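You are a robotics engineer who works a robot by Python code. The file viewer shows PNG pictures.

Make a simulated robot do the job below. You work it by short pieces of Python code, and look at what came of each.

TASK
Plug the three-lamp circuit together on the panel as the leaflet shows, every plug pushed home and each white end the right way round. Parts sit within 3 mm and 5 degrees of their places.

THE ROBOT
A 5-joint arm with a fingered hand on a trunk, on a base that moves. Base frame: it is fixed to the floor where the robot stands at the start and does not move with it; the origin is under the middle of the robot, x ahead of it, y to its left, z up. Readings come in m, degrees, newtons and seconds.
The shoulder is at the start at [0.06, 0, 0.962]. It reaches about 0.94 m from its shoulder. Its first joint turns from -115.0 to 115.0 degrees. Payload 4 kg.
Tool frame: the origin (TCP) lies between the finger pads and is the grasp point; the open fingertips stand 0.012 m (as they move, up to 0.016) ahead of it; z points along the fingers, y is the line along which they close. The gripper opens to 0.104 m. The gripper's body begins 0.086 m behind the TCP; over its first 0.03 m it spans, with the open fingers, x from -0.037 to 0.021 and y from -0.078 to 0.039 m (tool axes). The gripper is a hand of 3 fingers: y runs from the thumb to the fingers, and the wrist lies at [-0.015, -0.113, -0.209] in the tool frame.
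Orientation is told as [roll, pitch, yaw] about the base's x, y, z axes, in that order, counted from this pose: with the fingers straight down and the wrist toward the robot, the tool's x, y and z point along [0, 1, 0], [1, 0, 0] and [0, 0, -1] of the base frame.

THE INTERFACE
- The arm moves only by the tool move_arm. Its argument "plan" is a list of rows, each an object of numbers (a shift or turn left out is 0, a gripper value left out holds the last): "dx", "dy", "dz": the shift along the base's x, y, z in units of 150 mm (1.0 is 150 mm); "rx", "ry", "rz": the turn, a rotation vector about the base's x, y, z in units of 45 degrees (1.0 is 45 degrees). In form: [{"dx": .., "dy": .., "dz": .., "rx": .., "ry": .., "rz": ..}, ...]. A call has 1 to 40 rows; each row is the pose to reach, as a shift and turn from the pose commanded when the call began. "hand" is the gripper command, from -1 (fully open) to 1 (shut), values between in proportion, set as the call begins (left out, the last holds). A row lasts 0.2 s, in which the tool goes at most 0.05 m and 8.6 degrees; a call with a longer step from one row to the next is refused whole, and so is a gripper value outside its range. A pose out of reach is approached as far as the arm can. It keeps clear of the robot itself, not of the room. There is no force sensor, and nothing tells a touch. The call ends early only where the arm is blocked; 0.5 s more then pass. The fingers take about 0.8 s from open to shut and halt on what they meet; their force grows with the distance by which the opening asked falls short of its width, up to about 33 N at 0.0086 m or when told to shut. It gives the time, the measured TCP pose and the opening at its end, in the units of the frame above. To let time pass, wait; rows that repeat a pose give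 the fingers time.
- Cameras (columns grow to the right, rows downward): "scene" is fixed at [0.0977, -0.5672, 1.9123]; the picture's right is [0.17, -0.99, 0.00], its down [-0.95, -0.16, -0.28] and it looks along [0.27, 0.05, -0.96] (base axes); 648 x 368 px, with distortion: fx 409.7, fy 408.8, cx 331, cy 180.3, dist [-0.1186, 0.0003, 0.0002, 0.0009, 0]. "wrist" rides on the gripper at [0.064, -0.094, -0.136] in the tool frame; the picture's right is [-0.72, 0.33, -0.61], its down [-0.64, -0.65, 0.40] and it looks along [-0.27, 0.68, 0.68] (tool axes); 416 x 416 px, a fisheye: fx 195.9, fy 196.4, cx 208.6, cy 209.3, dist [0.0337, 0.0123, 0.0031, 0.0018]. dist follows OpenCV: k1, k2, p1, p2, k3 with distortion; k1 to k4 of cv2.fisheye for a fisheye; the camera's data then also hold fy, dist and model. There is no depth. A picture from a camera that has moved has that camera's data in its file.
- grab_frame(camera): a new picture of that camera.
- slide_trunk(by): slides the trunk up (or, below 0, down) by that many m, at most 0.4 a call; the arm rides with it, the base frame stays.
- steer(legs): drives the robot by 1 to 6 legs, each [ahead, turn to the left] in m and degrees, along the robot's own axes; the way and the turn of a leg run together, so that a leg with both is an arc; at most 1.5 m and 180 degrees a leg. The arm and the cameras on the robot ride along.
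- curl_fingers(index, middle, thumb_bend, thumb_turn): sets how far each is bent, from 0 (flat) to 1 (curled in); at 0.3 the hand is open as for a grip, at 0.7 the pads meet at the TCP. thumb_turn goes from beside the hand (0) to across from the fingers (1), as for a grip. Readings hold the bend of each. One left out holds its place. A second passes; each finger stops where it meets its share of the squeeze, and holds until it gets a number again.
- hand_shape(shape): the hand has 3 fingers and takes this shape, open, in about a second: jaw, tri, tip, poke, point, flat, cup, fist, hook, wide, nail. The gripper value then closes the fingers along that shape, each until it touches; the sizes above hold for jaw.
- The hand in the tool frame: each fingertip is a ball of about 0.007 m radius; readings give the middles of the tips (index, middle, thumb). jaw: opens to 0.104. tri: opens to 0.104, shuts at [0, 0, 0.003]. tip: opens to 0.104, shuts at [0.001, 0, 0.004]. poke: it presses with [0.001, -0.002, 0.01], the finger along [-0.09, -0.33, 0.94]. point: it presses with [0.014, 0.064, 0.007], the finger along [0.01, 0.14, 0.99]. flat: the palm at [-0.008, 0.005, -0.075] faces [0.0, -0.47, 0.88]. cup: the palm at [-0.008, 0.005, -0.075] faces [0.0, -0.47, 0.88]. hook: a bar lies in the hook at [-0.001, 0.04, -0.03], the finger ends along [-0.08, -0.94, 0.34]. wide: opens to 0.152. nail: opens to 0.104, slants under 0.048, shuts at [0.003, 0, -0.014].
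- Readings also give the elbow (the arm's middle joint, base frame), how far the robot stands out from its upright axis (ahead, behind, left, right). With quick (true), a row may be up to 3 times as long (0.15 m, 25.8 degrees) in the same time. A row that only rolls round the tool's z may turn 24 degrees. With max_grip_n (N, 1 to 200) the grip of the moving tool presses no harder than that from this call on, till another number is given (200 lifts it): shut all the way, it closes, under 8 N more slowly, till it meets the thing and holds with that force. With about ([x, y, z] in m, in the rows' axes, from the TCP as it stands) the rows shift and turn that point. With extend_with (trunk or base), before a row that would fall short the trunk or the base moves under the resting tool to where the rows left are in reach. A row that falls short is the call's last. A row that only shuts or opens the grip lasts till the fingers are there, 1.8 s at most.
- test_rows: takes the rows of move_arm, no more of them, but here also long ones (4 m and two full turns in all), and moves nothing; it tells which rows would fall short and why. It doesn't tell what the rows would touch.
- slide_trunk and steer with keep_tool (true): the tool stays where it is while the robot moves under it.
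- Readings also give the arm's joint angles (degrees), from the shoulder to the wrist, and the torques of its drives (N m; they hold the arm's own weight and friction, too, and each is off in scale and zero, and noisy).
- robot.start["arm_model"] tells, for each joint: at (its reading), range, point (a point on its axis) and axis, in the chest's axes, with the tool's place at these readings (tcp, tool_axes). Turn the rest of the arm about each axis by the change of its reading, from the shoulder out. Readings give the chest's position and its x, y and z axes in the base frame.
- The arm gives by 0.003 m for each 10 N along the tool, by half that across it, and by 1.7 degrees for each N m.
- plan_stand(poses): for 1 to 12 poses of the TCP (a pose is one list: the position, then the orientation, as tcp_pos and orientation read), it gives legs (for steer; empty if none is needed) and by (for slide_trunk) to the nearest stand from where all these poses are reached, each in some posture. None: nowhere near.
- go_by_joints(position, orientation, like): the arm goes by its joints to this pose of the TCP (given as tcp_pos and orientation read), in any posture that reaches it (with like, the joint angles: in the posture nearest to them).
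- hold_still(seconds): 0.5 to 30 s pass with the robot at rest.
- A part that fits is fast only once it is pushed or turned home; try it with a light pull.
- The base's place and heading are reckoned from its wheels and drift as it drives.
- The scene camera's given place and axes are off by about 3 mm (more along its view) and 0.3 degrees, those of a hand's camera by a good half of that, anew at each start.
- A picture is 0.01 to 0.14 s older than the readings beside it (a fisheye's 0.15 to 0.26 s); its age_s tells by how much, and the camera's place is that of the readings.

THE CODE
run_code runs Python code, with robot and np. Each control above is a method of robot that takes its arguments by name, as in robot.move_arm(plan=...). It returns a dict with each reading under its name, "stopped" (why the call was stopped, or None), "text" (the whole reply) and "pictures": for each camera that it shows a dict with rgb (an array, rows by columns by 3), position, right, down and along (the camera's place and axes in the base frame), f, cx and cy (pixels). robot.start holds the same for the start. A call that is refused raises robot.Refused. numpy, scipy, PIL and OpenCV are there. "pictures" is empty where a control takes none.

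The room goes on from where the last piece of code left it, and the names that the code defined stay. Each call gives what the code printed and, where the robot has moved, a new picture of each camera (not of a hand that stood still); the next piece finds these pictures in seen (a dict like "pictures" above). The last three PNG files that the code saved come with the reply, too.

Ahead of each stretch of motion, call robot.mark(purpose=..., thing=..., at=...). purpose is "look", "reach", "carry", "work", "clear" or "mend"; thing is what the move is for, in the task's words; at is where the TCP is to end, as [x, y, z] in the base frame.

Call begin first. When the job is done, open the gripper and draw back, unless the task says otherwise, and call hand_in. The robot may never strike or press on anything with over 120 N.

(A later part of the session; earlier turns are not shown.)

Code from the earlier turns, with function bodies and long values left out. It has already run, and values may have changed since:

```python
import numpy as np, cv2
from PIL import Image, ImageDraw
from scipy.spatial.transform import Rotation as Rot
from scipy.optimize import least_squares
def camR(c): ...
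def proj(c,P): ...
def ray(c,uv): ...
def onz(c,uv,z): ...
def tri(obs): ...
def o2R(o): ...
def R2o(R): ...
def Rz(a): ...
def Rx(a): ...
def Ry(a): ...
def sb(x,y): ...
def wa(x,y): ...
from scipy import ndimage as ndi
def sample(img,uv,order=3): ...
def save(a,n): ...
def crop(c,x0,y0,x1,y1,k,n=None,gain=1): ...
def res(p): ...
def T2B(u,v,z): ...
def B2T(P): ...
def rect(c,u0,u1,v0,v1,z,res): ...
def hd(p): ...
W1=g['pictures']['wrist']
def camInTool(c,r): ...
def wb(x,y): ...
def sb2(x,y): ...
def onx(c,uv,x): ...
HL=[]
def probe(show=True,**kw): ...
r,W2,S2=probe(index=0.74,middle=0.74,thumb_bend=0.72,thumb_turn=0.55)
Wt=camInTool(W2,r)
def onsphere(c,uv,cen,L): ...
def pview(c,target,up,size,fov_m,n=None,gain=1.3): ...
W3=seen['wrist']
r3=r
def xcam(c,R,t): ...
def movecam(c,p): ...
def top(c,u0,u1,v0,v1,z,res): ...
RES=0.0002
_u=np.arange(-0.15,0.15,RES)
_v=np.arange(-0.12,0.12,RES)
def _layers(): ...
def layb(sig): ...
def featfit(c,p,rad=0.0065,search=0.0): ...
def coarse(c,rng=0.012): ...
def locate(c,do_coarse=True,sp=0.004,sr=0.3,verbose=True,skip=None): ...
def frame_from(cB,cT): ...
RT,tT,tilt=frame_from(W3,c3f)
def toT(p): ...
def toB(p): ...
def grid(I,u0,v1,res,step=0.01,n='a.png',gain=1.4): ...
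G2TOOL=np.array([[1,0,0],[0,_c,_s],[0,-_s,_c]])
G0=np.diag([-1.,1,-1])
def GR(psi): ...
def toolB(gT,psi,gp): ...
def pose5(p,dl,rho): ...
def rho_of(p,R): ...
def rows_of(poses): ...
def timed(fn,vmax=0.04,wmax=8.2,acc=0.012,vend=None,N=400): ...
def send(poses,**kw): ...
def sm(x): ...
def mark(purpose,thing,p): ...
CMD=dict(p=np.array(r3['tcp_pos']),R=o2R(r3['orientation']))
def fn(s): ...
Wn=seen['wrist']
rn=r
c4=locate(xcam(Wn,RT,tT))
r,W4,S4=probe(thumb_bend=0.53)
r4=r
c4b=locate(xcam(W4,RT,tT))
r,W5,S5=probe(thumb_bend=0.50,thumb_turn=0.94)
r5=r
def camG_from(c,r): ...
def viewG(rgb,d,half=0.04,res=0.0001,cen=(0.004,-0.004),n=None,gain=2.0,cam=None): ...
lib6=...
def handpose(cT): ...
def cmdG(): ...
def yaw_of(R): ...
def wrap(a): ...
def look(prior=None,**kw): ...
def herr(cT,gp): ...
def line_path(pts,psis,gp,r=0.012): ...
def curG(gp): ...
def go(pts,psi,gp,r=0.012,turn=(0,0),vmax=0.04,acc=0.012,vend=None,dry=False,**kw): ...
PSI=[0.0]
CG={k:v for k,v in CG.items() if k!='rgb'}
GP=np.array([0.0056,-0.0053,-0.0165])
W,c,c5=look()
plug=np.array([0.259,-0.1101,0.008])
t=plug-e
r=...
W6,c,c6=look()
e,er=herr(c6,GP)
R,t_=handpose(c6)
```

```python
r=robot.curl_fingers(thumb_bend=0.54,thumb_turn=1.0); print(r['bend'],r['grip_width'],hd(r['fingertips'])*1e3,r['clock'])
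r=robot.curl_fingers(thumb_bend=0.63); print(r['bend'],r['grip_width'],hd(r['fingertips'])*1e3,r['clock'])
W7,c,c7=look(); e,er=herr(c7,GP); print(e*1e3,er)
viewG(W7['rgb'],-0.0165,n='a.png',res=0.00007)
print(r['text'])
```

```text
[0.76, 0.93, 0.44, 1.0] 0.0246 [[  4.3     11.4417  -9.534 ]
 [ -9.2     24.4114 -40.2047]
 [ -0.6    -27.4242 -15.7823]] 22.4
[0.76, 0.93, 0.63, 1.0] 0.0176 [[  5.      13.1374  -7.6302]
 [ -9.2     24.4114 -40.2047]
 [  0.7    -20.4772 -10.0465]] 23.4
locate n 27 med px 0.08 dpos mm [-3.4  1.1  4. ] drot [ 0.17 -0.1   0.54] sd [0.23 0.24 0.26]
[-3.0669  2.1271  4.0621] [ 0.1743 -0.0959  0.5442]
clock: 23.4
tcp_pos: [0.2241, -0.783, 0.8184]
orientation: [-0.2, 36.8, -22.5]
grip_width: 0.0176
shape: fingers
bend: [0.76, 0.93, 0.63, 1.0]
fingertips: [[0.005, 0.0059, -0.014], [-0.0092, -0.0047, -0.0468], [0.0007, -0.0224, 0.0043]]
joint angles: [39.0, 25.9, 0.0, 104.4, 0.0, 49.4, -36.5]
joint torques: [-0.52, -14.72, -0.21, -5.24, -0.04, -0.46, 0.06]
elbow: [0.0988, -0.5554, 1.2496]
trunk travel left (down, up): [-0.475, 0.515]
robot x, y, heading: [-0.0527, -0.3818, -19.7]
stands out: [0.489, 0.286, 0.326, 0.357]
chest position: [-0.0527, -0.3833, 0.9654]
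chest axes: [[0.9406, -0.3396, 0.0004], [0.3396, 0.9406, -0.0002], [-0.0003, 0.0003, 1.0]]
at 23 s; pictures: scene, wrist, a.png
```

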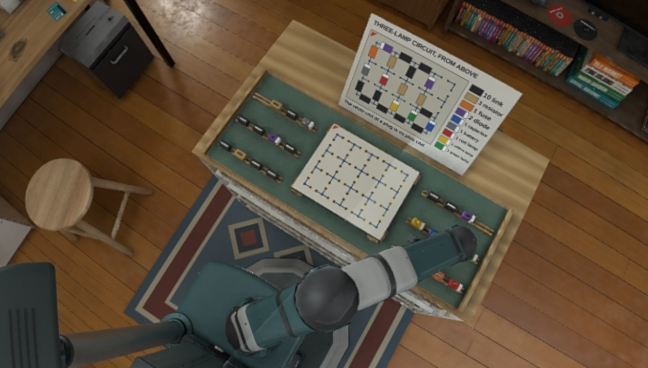

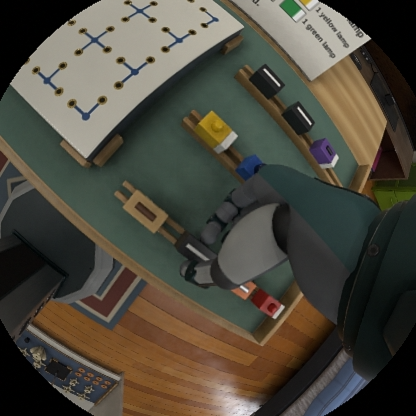

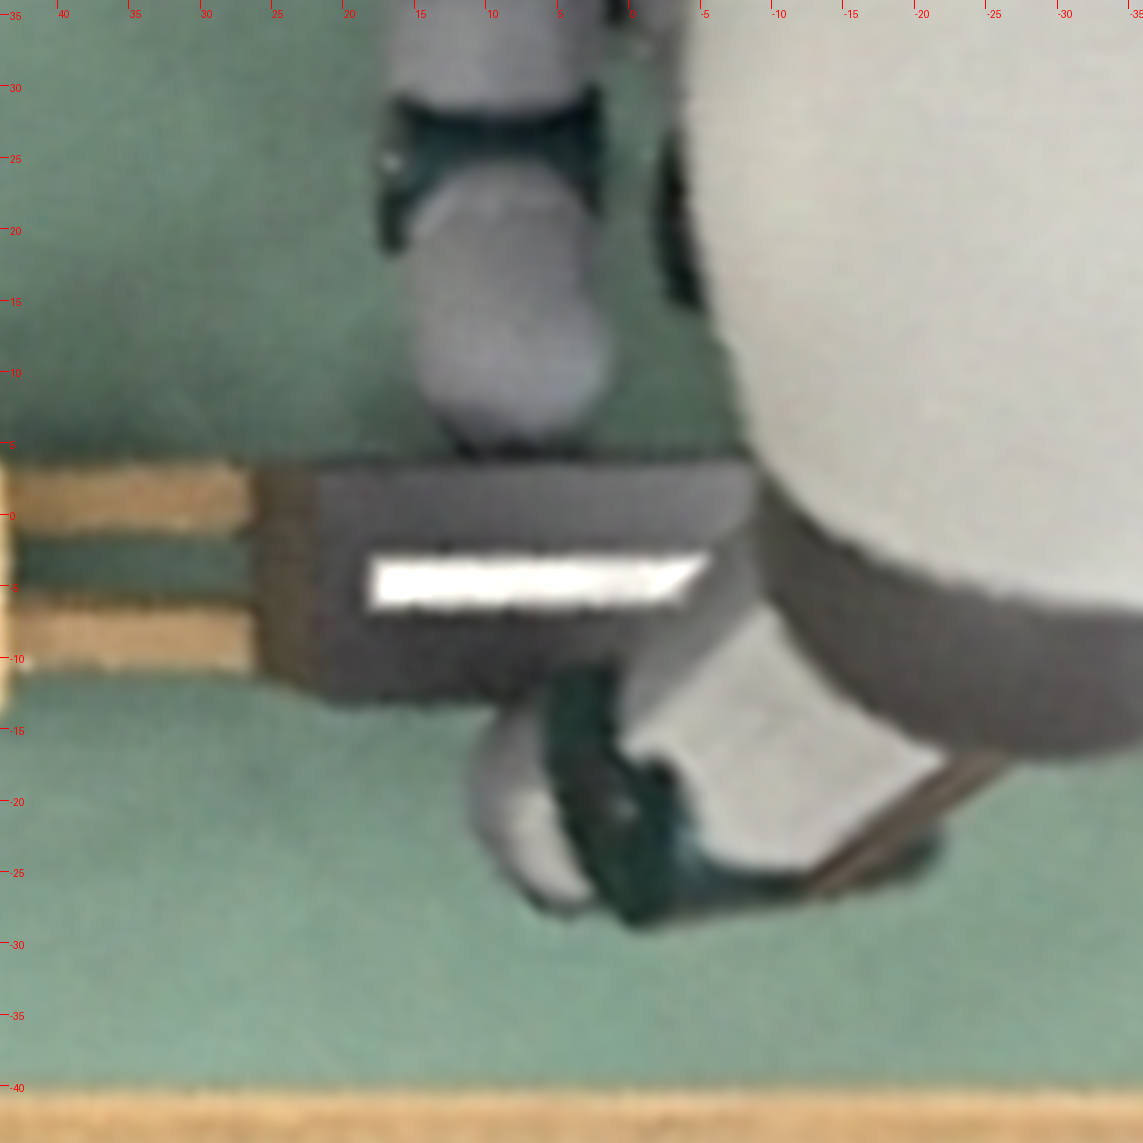

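```python
p,_=curG(GP)
mark("carry","link for the bottom row",toolB([0.0855,-0.0855,0.02],0,GP)[0])
r=go([p+[0,0.0005,0.009]],PSI[0],GP,acc=0.003); print(r['bend'],r['grip_width'],hd(r['fingertips'])*1e3,r['joint torques'])
W8,c,c8=look(); e,er=herr(c8,GP); print(e*1e3,er)
viewG(W8['rgb'],-0.0165,n='a.png',res=0.00007)
```

```text
t 24.5 rows 4 read-cmd mm [ 0.1 -0.   2.3] deg [ 0.2  -0.24  0.18] j [38.9, 25.4, 0.0, 104.0, 0.0, 50.4, -36.5]
[0.75, 0.93, 0.63, 1.0] 0.0171 [[  4.4     12.8921  -5.3107]
 [ -9.2     24.4114 -40.2047]
 [  0.9    -18.8209  -8.4228]] [0.55, -16.04, -0.16, -6.11, -0.04, 0.0, 0.0]
locate n 29 med px 0.07 dpos mm [-3.6  1.2  0.7] drot [ 0.11 -0.11  0.61] sd [0.22 0.23 0.25]
[-3.1643  2.1402  0.7478] [ 0.1072 -0.1062  0.6071]
at 25 s; pictures: scene, wrist, a.png
```

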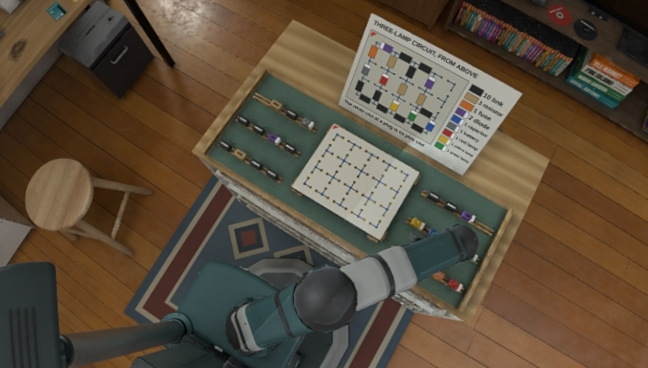

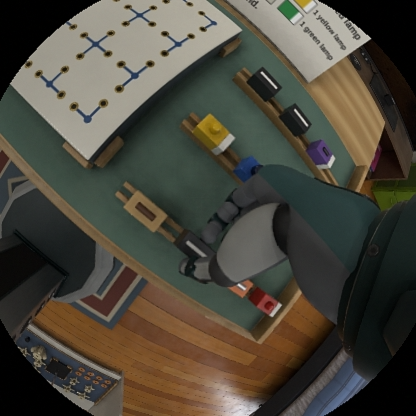

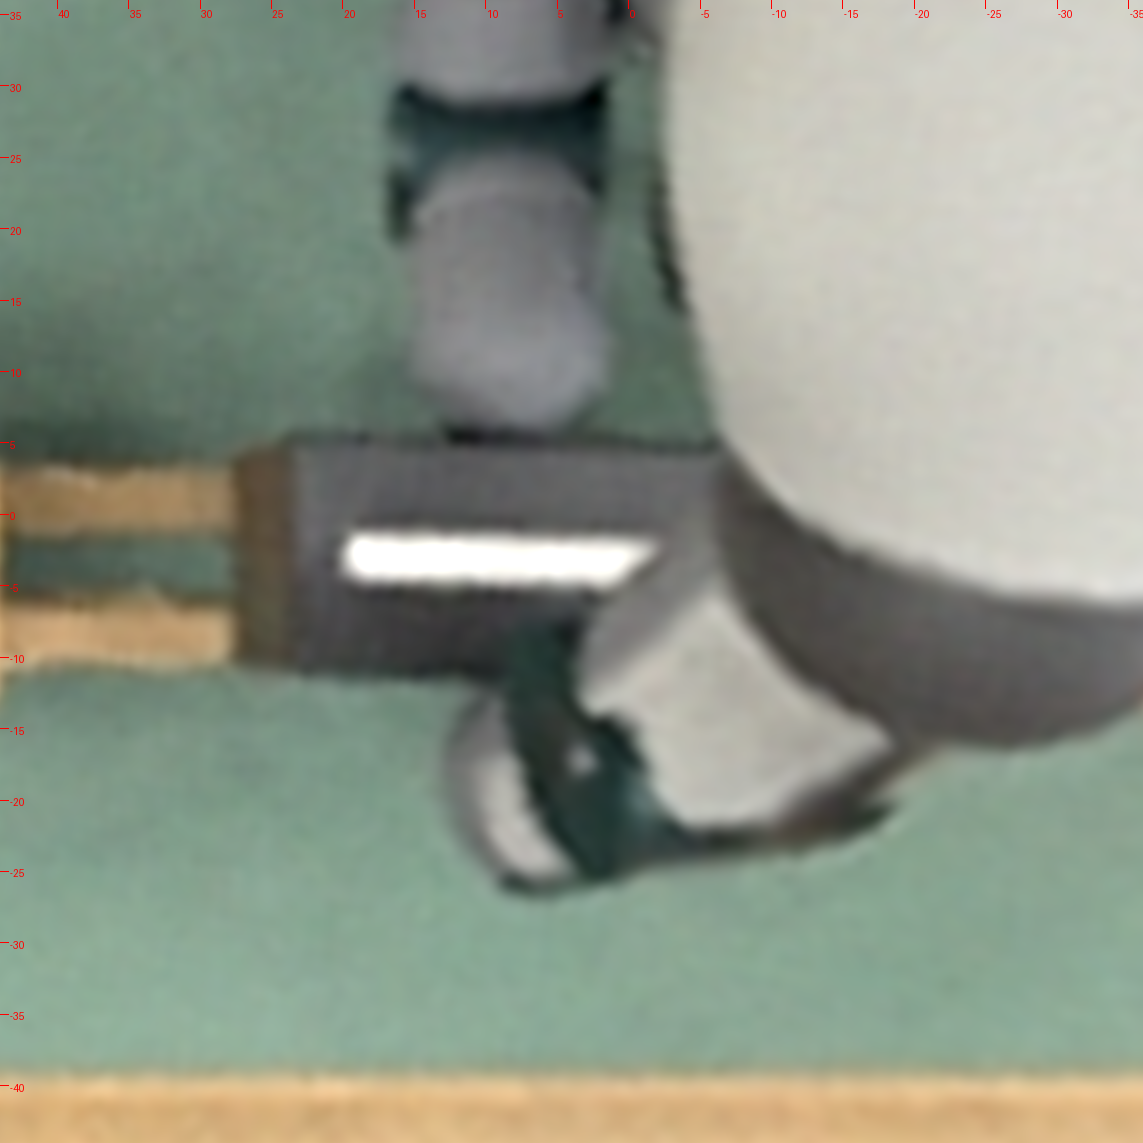

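```python
GPh=np.array([0.007,-0.0032,-0.014])
e=np.array([-0.003,0.0025,0.002])
p,_=curG(GPh); t=np.array([0.0855,-0.0855,0.040])-e
r=go([[p[0],p[1],0.055],[t[0],t[1],0.055],t],-0.55,GPh,r=[0.02,0.015]); print(r['bend'],r['grip_width'],hd(r['fingertips'])*1e3,r['joint torques'])
W9,c,c9=look(); e,er=herr(c9,GPh); print(e*1e3,er)
viewG(W9['rgb'],-0.014,n='a.png',res=0.00007,gain=1.4)
```

```text
t 26.8 rows 9 read-cmd mm [-1.9 -1.   4.2] deg [ 0.2  -0.16  0.12] j [18.0, 14.6, 0.0, 115.1, 0.0, 50.1, -15.5]
[0.75, 0.93, 0.64, 1.0] 0.0168 [[  4.4     12.8921  -5.3107]
 [ -9.2     24.4114 -40.2047]
 [  0.9    -18.8209  -8.4228]] [0.25, -13.21, -0.29, -5.65, -0.04, -0.12, 0.02]
locate n 71 med px 0.06 dpos mm [-2.8 -0.3  3.1] drot [ 0.07 -0.08  0.57] sd [0.14 0.14 0.1 ]
[-2.483   0.4973  3.1962] [ 0.0738 -0.0764  0.5723]
at 27 s; pictures: scene, wrist, a.png
```

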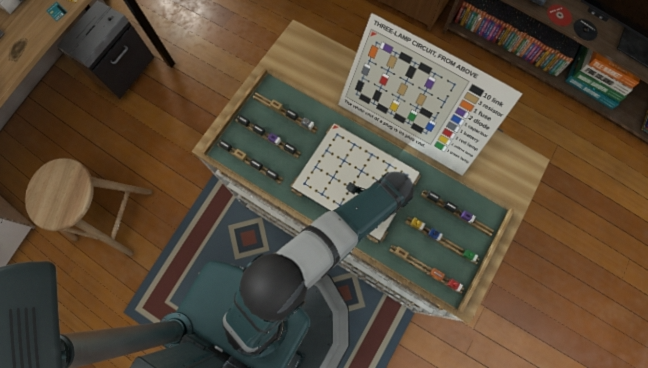

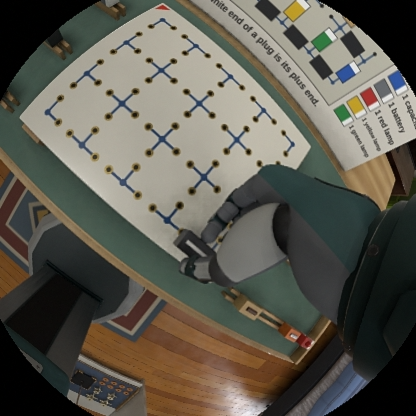

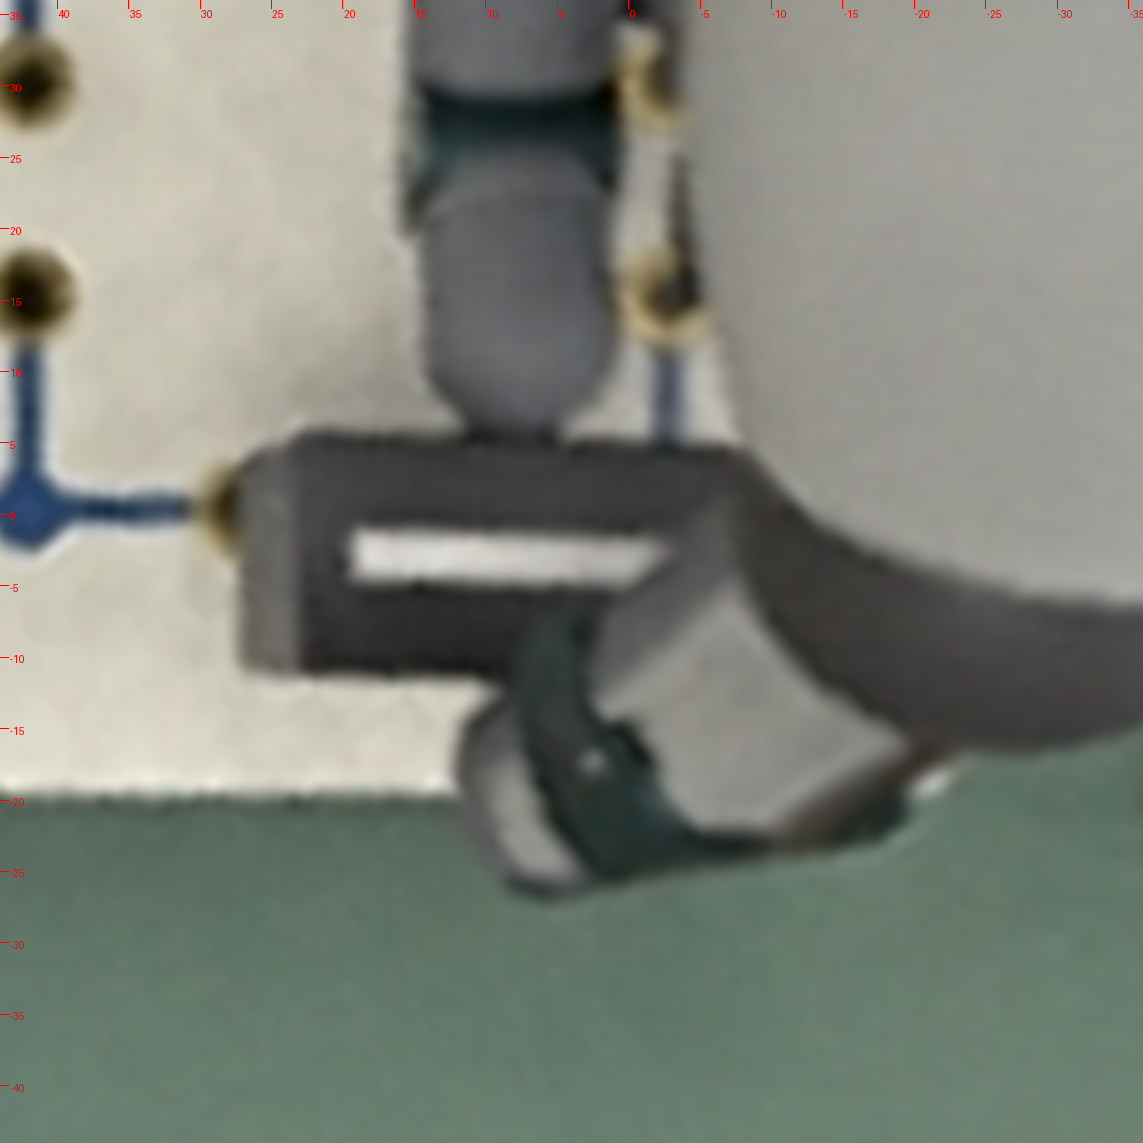

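```python
lib7=r'''
from scipy.special import ndtr
from matplotlib.path import Path as MPath
'''
try:
    exec(lib7); print('mpl ok')
except Exception as ex: print(ex)
lib7=r'''
from scipy.special import ndtr
PL,PW,PH=0.032,0.018,0.020
PSF=[0.62,0.0,1.4]
def plugR(p): return Rot.from_rotvec(np.radians(p[3:6])).as_matrix()
def plugpt(p,Q): return np.asarray(Q)@plugR(p).T+np.asarray(p[:3])*1e-3     # plug frame: origin top centre, z down
def polycov(poly,uv,psf):
    a=poly; b=np.roll(poly,-1,0); e=b-a; L=np.linalg.norm(e,axis=1)+1e-9
    area=np.sum(a[:,0]*b[:,1]-a[:,1]*b[:,0]); n=np.stack([-e[:,1],e[:,0]],-1)/L[:,None]*np.sign(area)
    d=uv@n.T-np.sum(a*n,1)
    def cv(s):
        c=ndtr(d/s); return np.clip(c[:,0]+c[:,2]-1,0,1)*np.clip(c[:,1]+c[:,3]-1,0,1)
    return (1+psf[1])*cv(psf[0])-psf[1]*cv(psf[2])
def faces(p,dims):
    l,w,h=dims[0]/2,dims[1]/2,dims[2]
    F={'top':[(l,w,0),(l,-w,0),(-l,-w,0),(-l,w,0)],'end':[(l,w,0),(l,w,h),(l,-w,h),(l,-w,0)],
       'far':[(l,w,0),(-l,w,0),(-l,w,h),(l,w,h)],'near':[(l,-w,0),(l,-w,h),(-l,-w,h),(-l,-w,0)]}
    N={'top':(0,0,-1),'end':(1,0,0),'far':(0,1,0),'near':(0,-1,0)}; out={}
    for k in F:
        P=plugpt(p,F[k]); vis=(plugR(p)@N[k])@(CG['position']-P[0])>0
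        out[k]=(proj(CG,P),vis)
    return out
_yy,_xx=np.mgrid[205:290,160:240]; PUV=np.stack([_xx.ravel(),_yy.ravel()],-1).astype(float)
def gplane(uv,d):
    r=ray(CG,uv); return CG['position']+r*((d-CG['position'][2])/r[...,2:3])
def plugfit(rgb,p0,cT=None,kind='link',sd=(5,5,1.0,15,15,15),thumb_x=None,name=None,psf=None,dims=None,bg='panel',white=False,free=None,quiet=False):
    p0=np.array(p0,float); p=p0.copy(); dims=dims or (PL,PW,PH); psf=psf or PSF
    for it in range(2):
        Q=gplane(PUV,p[2]*1e-3)*1e3; x,h=Q[:,0],Q[:,1]; xr=x-p[0]; hr=h-p[1]
        tx=13.5 if thumb_x is None else thumb_x
        m=(xr<24.0)&(np.abs(hr)<12.5)&(x>-3)
        m&=~((x<tx)&(hr<-3.5))&~((x<3.5)&(hr<3))                  # thumb
        m&=~((x<16.5)&(x>-0.5)&(hr>6.0))                            # index
        if kind!='link': m&=~((xr<13.0)&(np.abs(hr)<7.0))           # decoration on top
        if kind in('battery','cap'): m&=~((xr<12)&(np.abs(hr)<13))
        if white: m&=~(xr<11)
        uv=PUV[m]; I=rgb[uv[:,1].astype(int),uv[:,0].astype(int)].astype(float)
        gx,gh=(xr[m]-12)/12,hr[m]/12; B=[np.ones(len(uv)),gx,gh]
        if bg=='panel':
            P=onz(cT,uv,0.); co=[(P[:,1]-_v[0])/RES,(P[:,0]-_u[0])/RES]
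            B+=[ndi.map_coordinates(l,co,order=1) for l in layb(0.00055)]
        elif bg=='rail':
            P=onz(cT,uv,-0.012); dv=np.abs(P[:,1]-RAILV[np.argmin(np.abs(RAILV-P[:,1].mean()))])
            B+=[ndtr((0.0085-dv)/0.0005)*ndtr((dv-0.003)/0.0005),ndtr((0.003-dv)/0.0005)]
        B=np.array(B).T
        def model(p,psf=psf,dims=dims):
            F=faces(p,dims); C={k:polycov(v[0],uv,psf)*v[1] for k,v in F.items()}
            tot=np.clip(sum(C.values()),-0.2,1.2); cols=[C['top'],C['top']*gx,C['top']*gh,C['end']+C['near']+C['far'],C['end']*gh]
            if kind=='link': cols.append(polycov(proj(CG,plugpt(p,[(.0125,.0016,-.0003),(.0125,-.0016,-.0003),(-.0125,-.0016,-.0003),(-.0125,.0016,-.0003)])),uv,psf))
            A=np.c_[np.array(cols).T,B*(1-tot)[:,None]]
            k=np.linalg.solve(A.T@A+1e-3*np.eye(A.shape[1]),A.T@I); return A@k
        def resf(q):
            if free is None: M=model(q)
            else: M=model(q[:6],*free(q[6:]))
            return np.r_[(M-I).ravel()/5.0,(q[:6]-p0)/np.array(sd)]
        q0=p if free is None else np.r_[p,free(None)]
        f=least_squares(resf,q0,loss='soft_l1',diff_step=None,jac=lambda q:np.stack([(resf(q+e)-resf(q-e))/0.06 for e in np.eye(len(q))*0.03],-1),max_nfev=30)
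        p=f.x[:6]
    M=model(p) if free is None else model(p,*free(f.x[6:]))
    cov=np.linalg.inv(f.jac.T@f.jac); tip=plugpt(p,[0,0,PH+PIN])*1e3
    if not quiet: print('plug',np.round(f.x,2),'sd',np.round(np.sqrt(np.diag(cov))[:6],2),'rms %.1f'%np.std(M-I),'tip',np.round(tip,2))
    if name:
        syn=rgb.copy().astype(float); syn[uv[:,1].astype(int),uv[:,0].astype(int)]=M
        df=np.zeros_like(syn); df[uv[:,1].astype(int),uv[:,0].astype(int)]=70+1.5*(I-M)
        ims=[viewG(a,p[2]*1e-3,half=0.026,res=0.0001,cen=(0.012,-0.004),gain=1.5) for a in(rgb,syn,df)]
        D=ImageDraw.Draw(ims[0])
        for k,(poly,vis) in faces(p,dims).items():
            if vis:
                q=gplane(poly,p[2]*1e-3); xy=[((0.038-a[0])/0.0001,(0.022-a[1])/0.0001) for a in q]; D.line(xy+xy[:1],fill='cyan')
        J=Image.new('RGB',(ims[0].width*3,ims[0].height))
        for i,a in enumerate(ims): J.paste(a,(i*ims[0].width,0))
        J.save(name)
    return p
PIN=0.012
RAILV=np.array([0.07,-0.02,-0.11])
'''
open('lib7.py','w').write(lib7); exec(lib7)
fr=lambda q:np.array([0.6,0.3,0.0]) if q is None else ([q[0],q[1],1.4],(PL,PW+q[2]*1e-3,PH))
p9=plugfit(W9['rgb'],[7,-3,-13,5,0,0],c9,name='a.png',free=fr,sd=(5,5,0.2,15,15,15))
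p6=plugfit(W6['rgb'],[5.6,-6,-15.8,0,0,0],c6,name='b.png',bg='rail',free=fr,sd=(5,5,0.2,15,15,15))
p8=plugfit(W8['rgb'],[7,-3,-13,5,0,0],c8,name='c.png',bg='rail',free=fr,sd=(5,5,0.2,15,15,15))
R,t_=handpose(c6); print('expected in rack',R.T@(np.array([0.259,-0.1101,0.008])-t_)*1e3,np.degrees(Rot.from_matrix(R.T@G0).as_rotvec()))
```

```text
No module named 'matplotlib'
plug [  6.66  -3.24 -13.13   6.22  -1.28   2.09   0.68   0.33  -0.4 ] sd [0.07 0.02 0.25 0.18 0.09 0.07] rms 5.3 tip [ 6.   -6.72 18.67]
plug [  5.44  -6.33 -15.77  -0.35   0.11   0.24   0.69   0.47  -0.51] sd [0.06 0.02 0.2  0.19 0.15 0.09] rms 3.7 tip [ 5.5  -6.13 16.23]
plug [  6.28  -3.49 -12.95   4.92  -0.61   1.52   0.73   0.65  -0.57] sd [0.06 0.02 0.21 0.28 0.16 0.1 ] rms 4.0 tip [ 5.97 -6.25 18.93]
expected in rack [  5.452   -6.3102 -15.7697] [0.1188 0.1076 0.0234]
at 27 s; pictures: a.png, b.png, c.png
```

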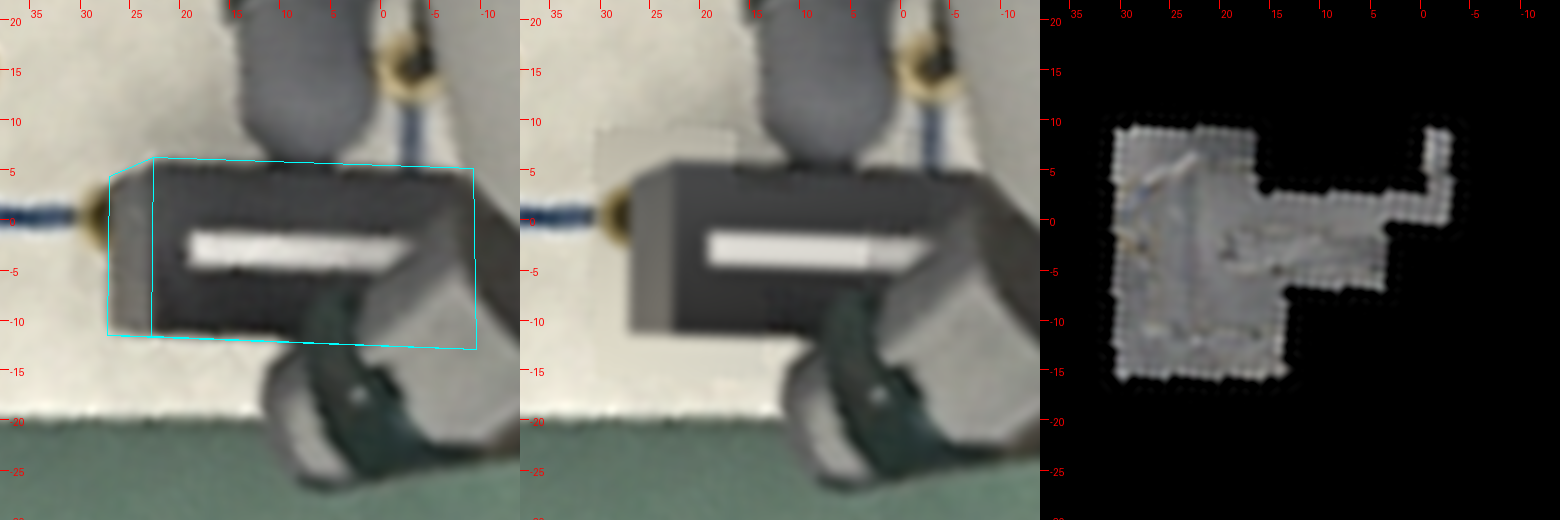

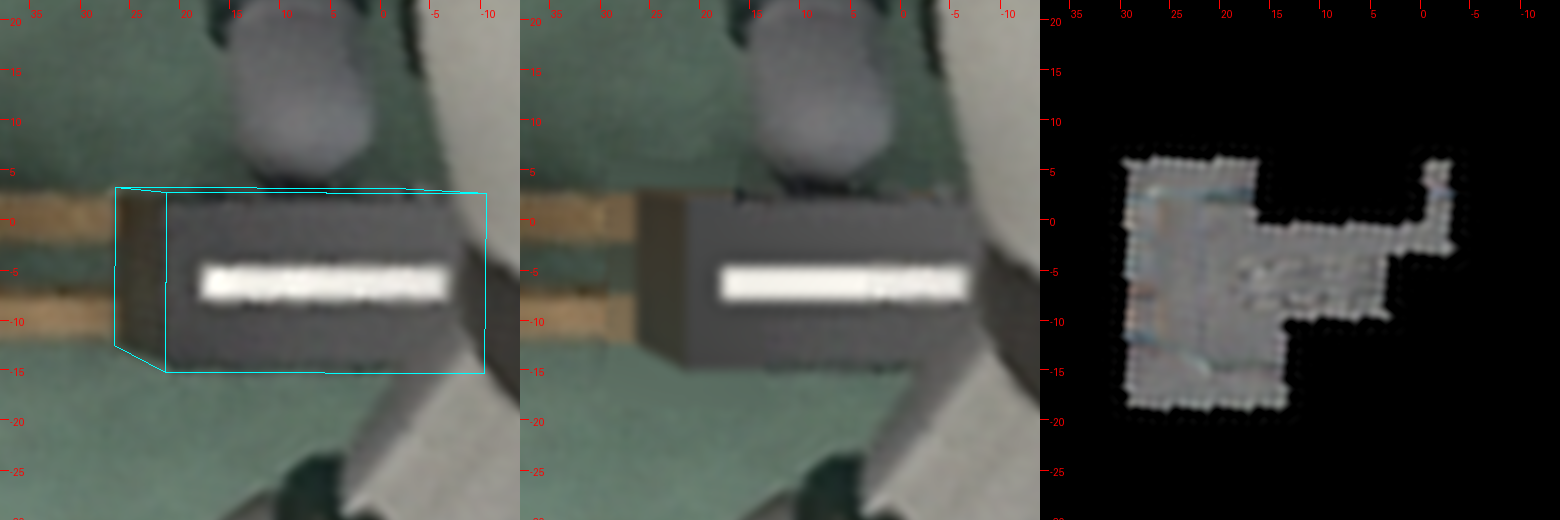

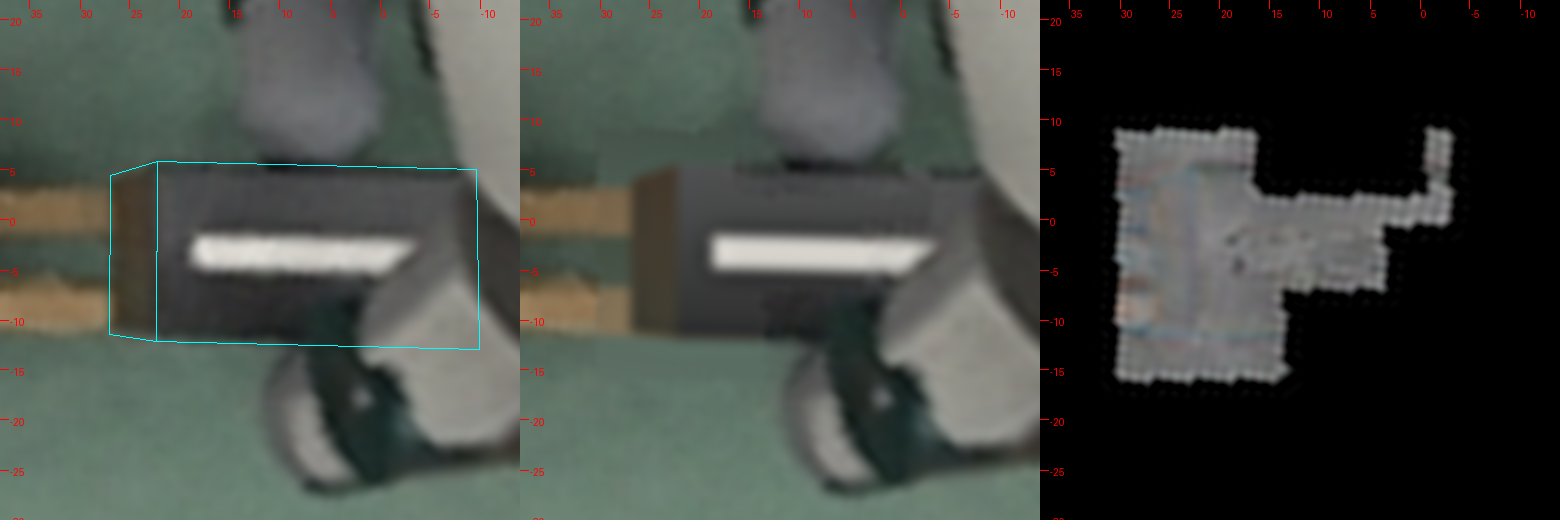

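```python
PSF=[0.69,0.4,1.4]; PW=0.0176
def plug_in_T(cT,p):
    R,t=handpose(cT); Rp=R@plugR(p)
    topc=R@(np.array(p[:3])*1e-3)+t; tip=R@plugpt(p,[0,0,PH+PIN])+t
    return topc,tip,yaw_of(Rp),np.degrees(np.arcsin(Rp[:2,2]))
def report(cT,p,tgt):
    a,b,y,tl=plug_in_T(cT,p); print('top',np.round((a-tgt)*1e3,2),'tip',np.round((b-tgt)*1e3,2),'yaw %.2f'%y,'tilt',np.round(tl,1)); return a,b,y
tgt=np.array([0.0855,-0.0855,0])
a,b,y=report(c9,p9,tgt)
gt=plugpt(p9,[0,0,PH+PIN]); p,_=curG(gt); e=b-p
t=tgt-e
mark("work","link for the bottom row (plug in)",toolB(t+[0,0,-0.012],0,gt)[0])
r=go([t+[0,0,0.005],t+[0,0,0.001]],PSI[0]-y,gt,r=0.003,acc=0.002); print(hd(r['fingertips'])*1e3,r['joint torques'])
W10,c,c10=look(prior=e)
p10=plugfit(W10['rgb'],p9,c10,name='a.png',sd=(5,5,0.3,15,15,15)); report(c10,p10,tgt);
```

```text
top [ 0.86 -2.04 40.33] tip [ 1.56 -5.48  8.52] yaw -2.08 tilt [ 1.2 -6.2]
t 28.2 rows 5 read-cmd mm [0.8 0.2 3.7] deg [ 0.1   0.   -0.07] j [17.4, 16.4, 0.0, 114.0, 0.0, 49.5, -17.0]
[[  4.4     12.8921  -5.3107]
 [ -9.2     24.4114 -40.2047]
 [  1.9    -18.3001  -8.7816]] [0.33, -13.05, -0.32, -5.46, -0.05, -0.18, 0.04]
locate n 70 med px 0.07 dpos mm [-0.6  1.3  0. ] drot [ 0.   -0.06  0.56] sd [0.12 0.13 0.09]
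plug [  6.71  -2.95 -12.89   9.01  -1.46   2.26] sd [0.06 0.02 0.22 0.09 0.09 0.07] rms 7.5 tip [ 6.   -7.98 18.7 ]
top [-1.12  5.61 32.68] tip [-0.19  0.61  1.08] yaw -0.18 tilt [ 1.7 -9. ]
at 28 s; pictures: scene, wrist, a.png
```

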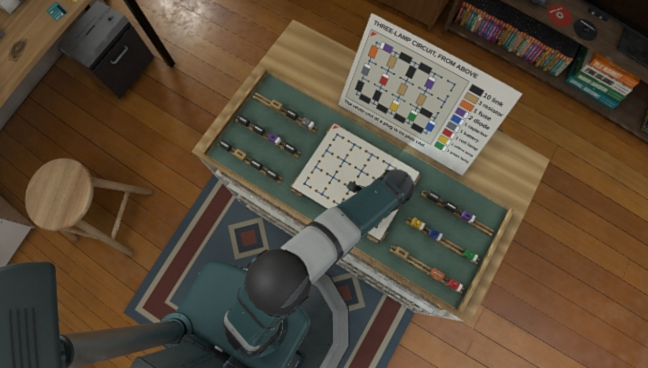

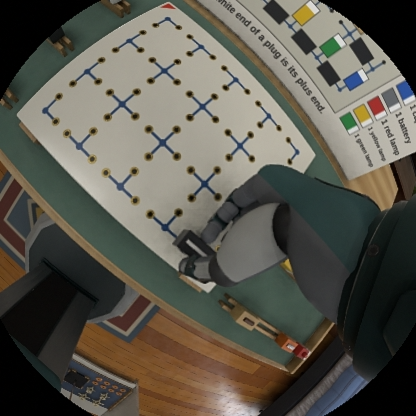

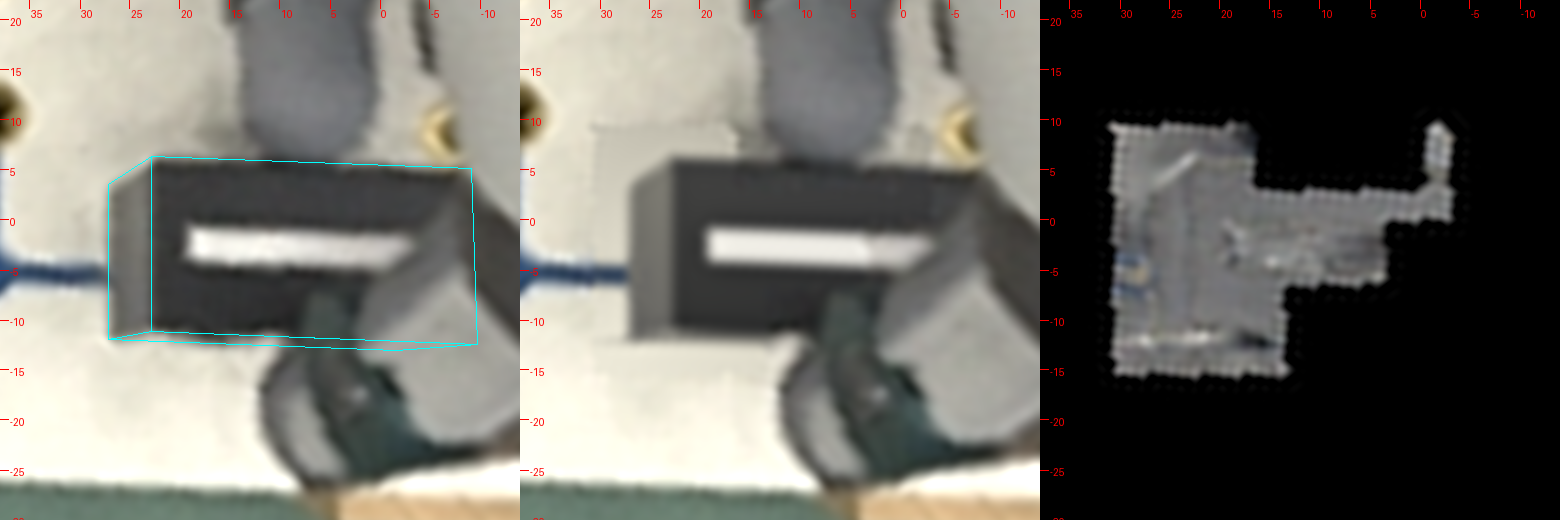

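```python
for i in range(3):
    g=robot.grab_frame(camera='wrist'); print(g['text'][:200])
    plugfit(g['pictures']['wrist']['rgb'],p10,c10,sd=(5,5,0.3,15,15,15))
plugfit(seen['wrist']['rgb'],p10,c10,sd=(5,5,0.3,15,15,15))
ims=[viewG(a['rgb'],-0.013,half=0.026,res=0.00008,cen=(0.012,-0.004),gain=1.4) for a in(W9,W10)]
J=Image.new('RGB',(ims[0].width*2,ims[0].height)); J.paste(ims[0],(0,0)); J.paste(ims[1],(ims[0].width,0)); J.save('a.png')
grid(top(c10,0.0,0.08,-0.11,-0.03,0.0,0.00007),0.0,-0.03,0.00007,0.005,n='b.png',gain=1.2)
```

```text
taken
plug [  6.69  -2.96 -12.83   8.98  -1.46   2.27] sd [0.06 0.02 0.2  0.09 0.09 0.07] rms 6.9 tip [ 5.98 -7.97 18.77]
taken
plug [  6.7   -2.96 -12.84   9.01  -1.45   2.31] sd [0.06 0.02 0.21 0.09 0.09 0.08] rms 6.6 tip [ 5.99 -7.99 18.75]
taken
plug [  6.68  -2.96 -12.79   8.98  -1.44   2.28] sd [0.06 0.01 0.2  0.09 0.09 0.07] rms 7.3 tip [ 5.98 -7.97 18.81]
plug [  6.69  -2.96 -12.82   8.99  -1.45   2.29] sd [0.06 0.02 0.2  0.09 0.09 0.07] rms 6.8 tip [ 5.99 -7.98 18.78]
at 28 s; pictures: a.png, b.png
```

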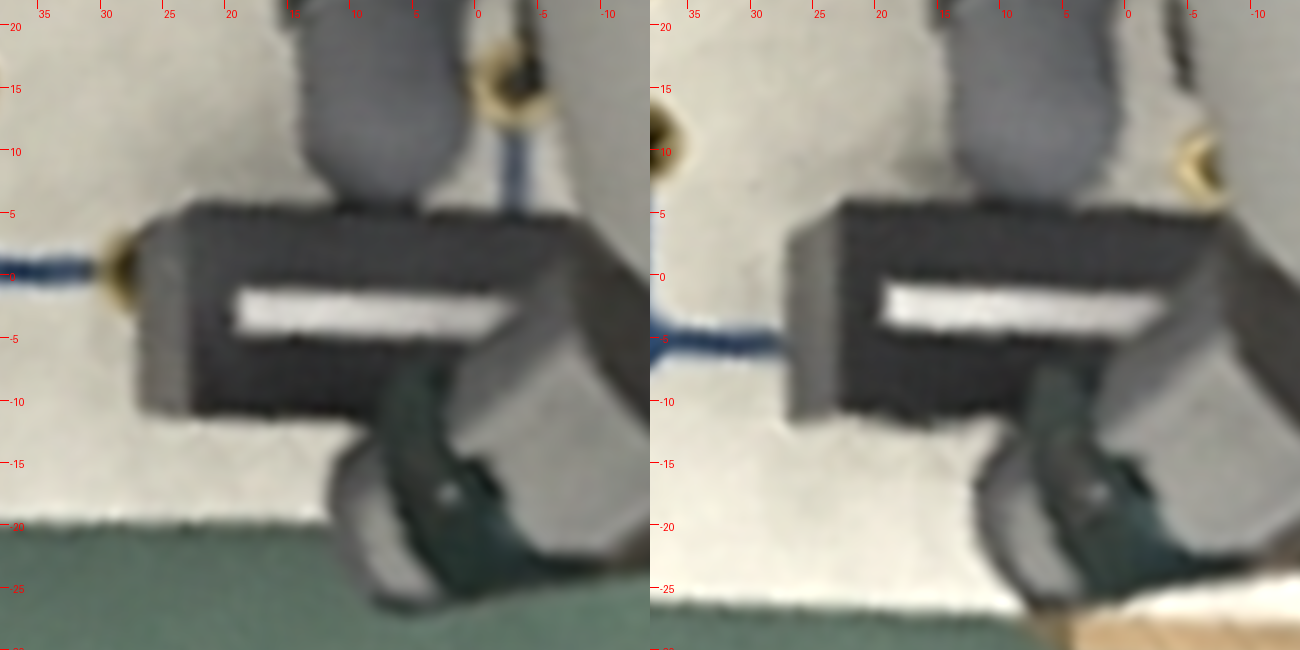

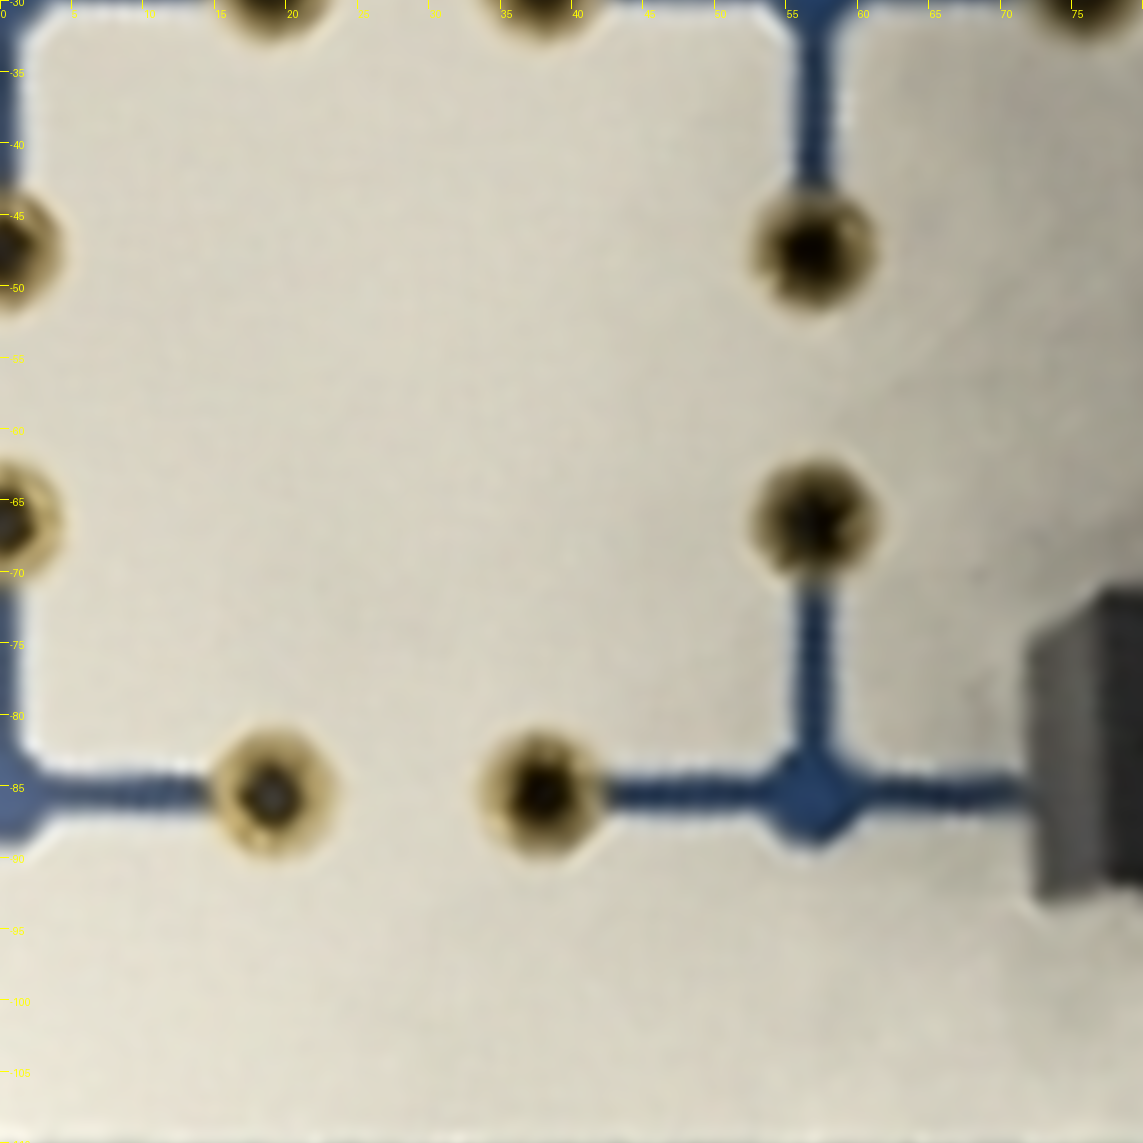

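```python
p,_=curG(gt)
r=go([p+[0,-0.0005,-0.003],p+[0.0003,-0.003,-0.0055]],PSI[0],gt,r=0.002,acc=0.002); print(hd(r['fingertips'])*1e3,r['joint torques'])
W11,c,c11=look(prior=e); print(herr(c11,gt)[0]*1e3)
p11=plugfit(W11['rgb'],p10,c11,name='a.png',sd=(5,5,0.5,15,15,15)); report(c11,p11,tgt);
```

```text
t 29.4 rows 4 read-cmd mm [0.3 1.3 4.3] deg [ 0.2  -0.07 -0.11] j [17.4, 16.5, 0.0, 114.8, 0.0, 48.5, -16.9]
[[  4.3     13.0367  -7.3304]
 [ -9.2     24.4114 -40.2047]
 [  1.2    -18.4784  -9.542 ]] [-0.05, -12.02, -0.21, -4.16, -0.05, -0.12, 0.03]
locate n 70 med px 0.07 dpos mm [-0.8  1.8  1.1] drot [ 0.11 -0.08  0.47] sd [0.12 0.12 0.09]
[-2.8048  3.2149  4.3477]
plug [  6.81  -3.76 -13.71   4.46  -1.59   2.25] sd [0.07 0.02 0.25 0.16 0.1  0.09] rms 7.0 tip [ 5.97 -6.26 18.18]
top [-1.06  2.53 29.05] tip [-0.09  0.12 -2.85] yaw -0.26 tilt [ 1.7 -4.3]
at 29 s; pictures: scene, wrist, a.png
```

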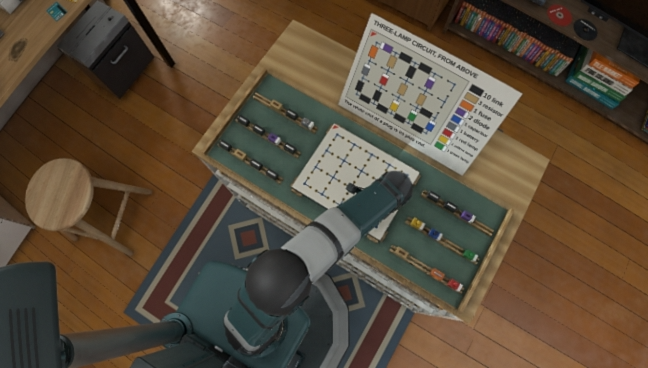

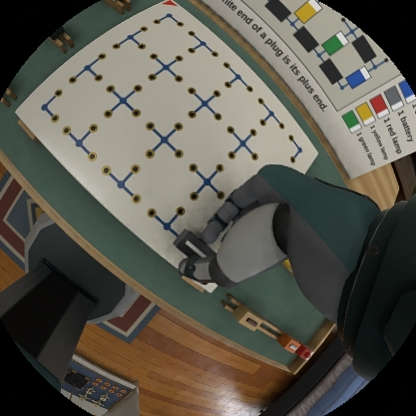

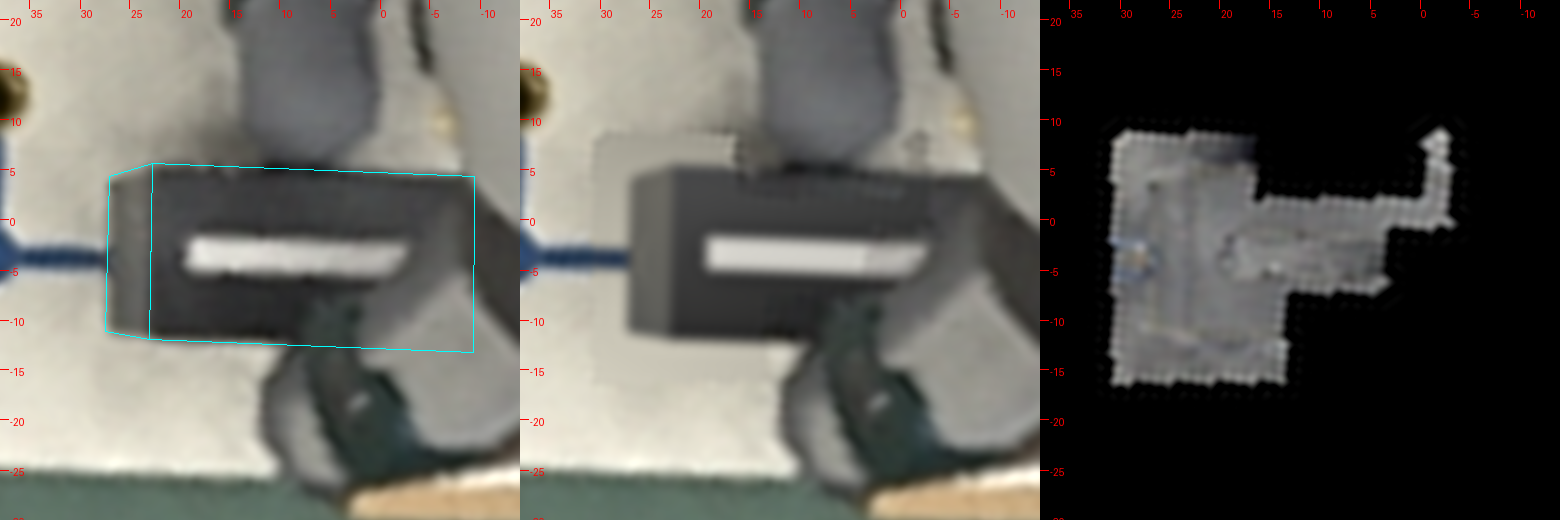

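```python
p,_=curG(gt)
r=go([p+[0.0006,-0.0018,-0.003],p+[0.0006,-0.002,-0.010]],PSI[0],gt,r=0.002,acc=0.002); print(hd(r['fingertips'])*1e3,r['joint torques'])
W12,c,c12=look(prior=e); print(herr(c12,gt)[0]*1e3)
p12=plugfit(W12['rgb'],p11+[0,0,-2,0,0,0],c12,name='a.png',sd=(5,5,3,15,15,15)); report(c12,p12,tgt);
```

```text
t 30.6 rows 5 read-cmd mm [-0.8  1.5  7.7] deg [ 0.3  -0.07 -0.01] j [17.7, 17.1, 0.0, 115.4, 0.0, 47.2, -17.1]
[[  4.      11.7797  -8.6533]
 [ -9.2     24.4114 -40.2047]
 [ -1.2    -20.0166 -10.3255]] [-0.01, -8.81, -0.32, -2.6, -0.04, -0.56, -0.01]
locate n 70 med px 0.07 dpos mm [0.2 1.9 4.2] drot [ 0.16 -0.08  0.39] sd [0.11 0.11 0.09]
[-1.8809  3.4198  7.4204]
plug [  4.51  -4.58 -14.3    0.35   4.54   2.26] sd [0.08 0.02 0.26 0.12 0.11 0.1 ] rms 8.0 tip [ 7.05 -4.73 17.6 ]
top [ 2.8  -0.04 22.71] tip [ 0.31 -0.18 -9.2 ] yaw -0.34 tilt [-4.5 -0.2]
at 31 s; pictures: scene, wrist, a.png
```

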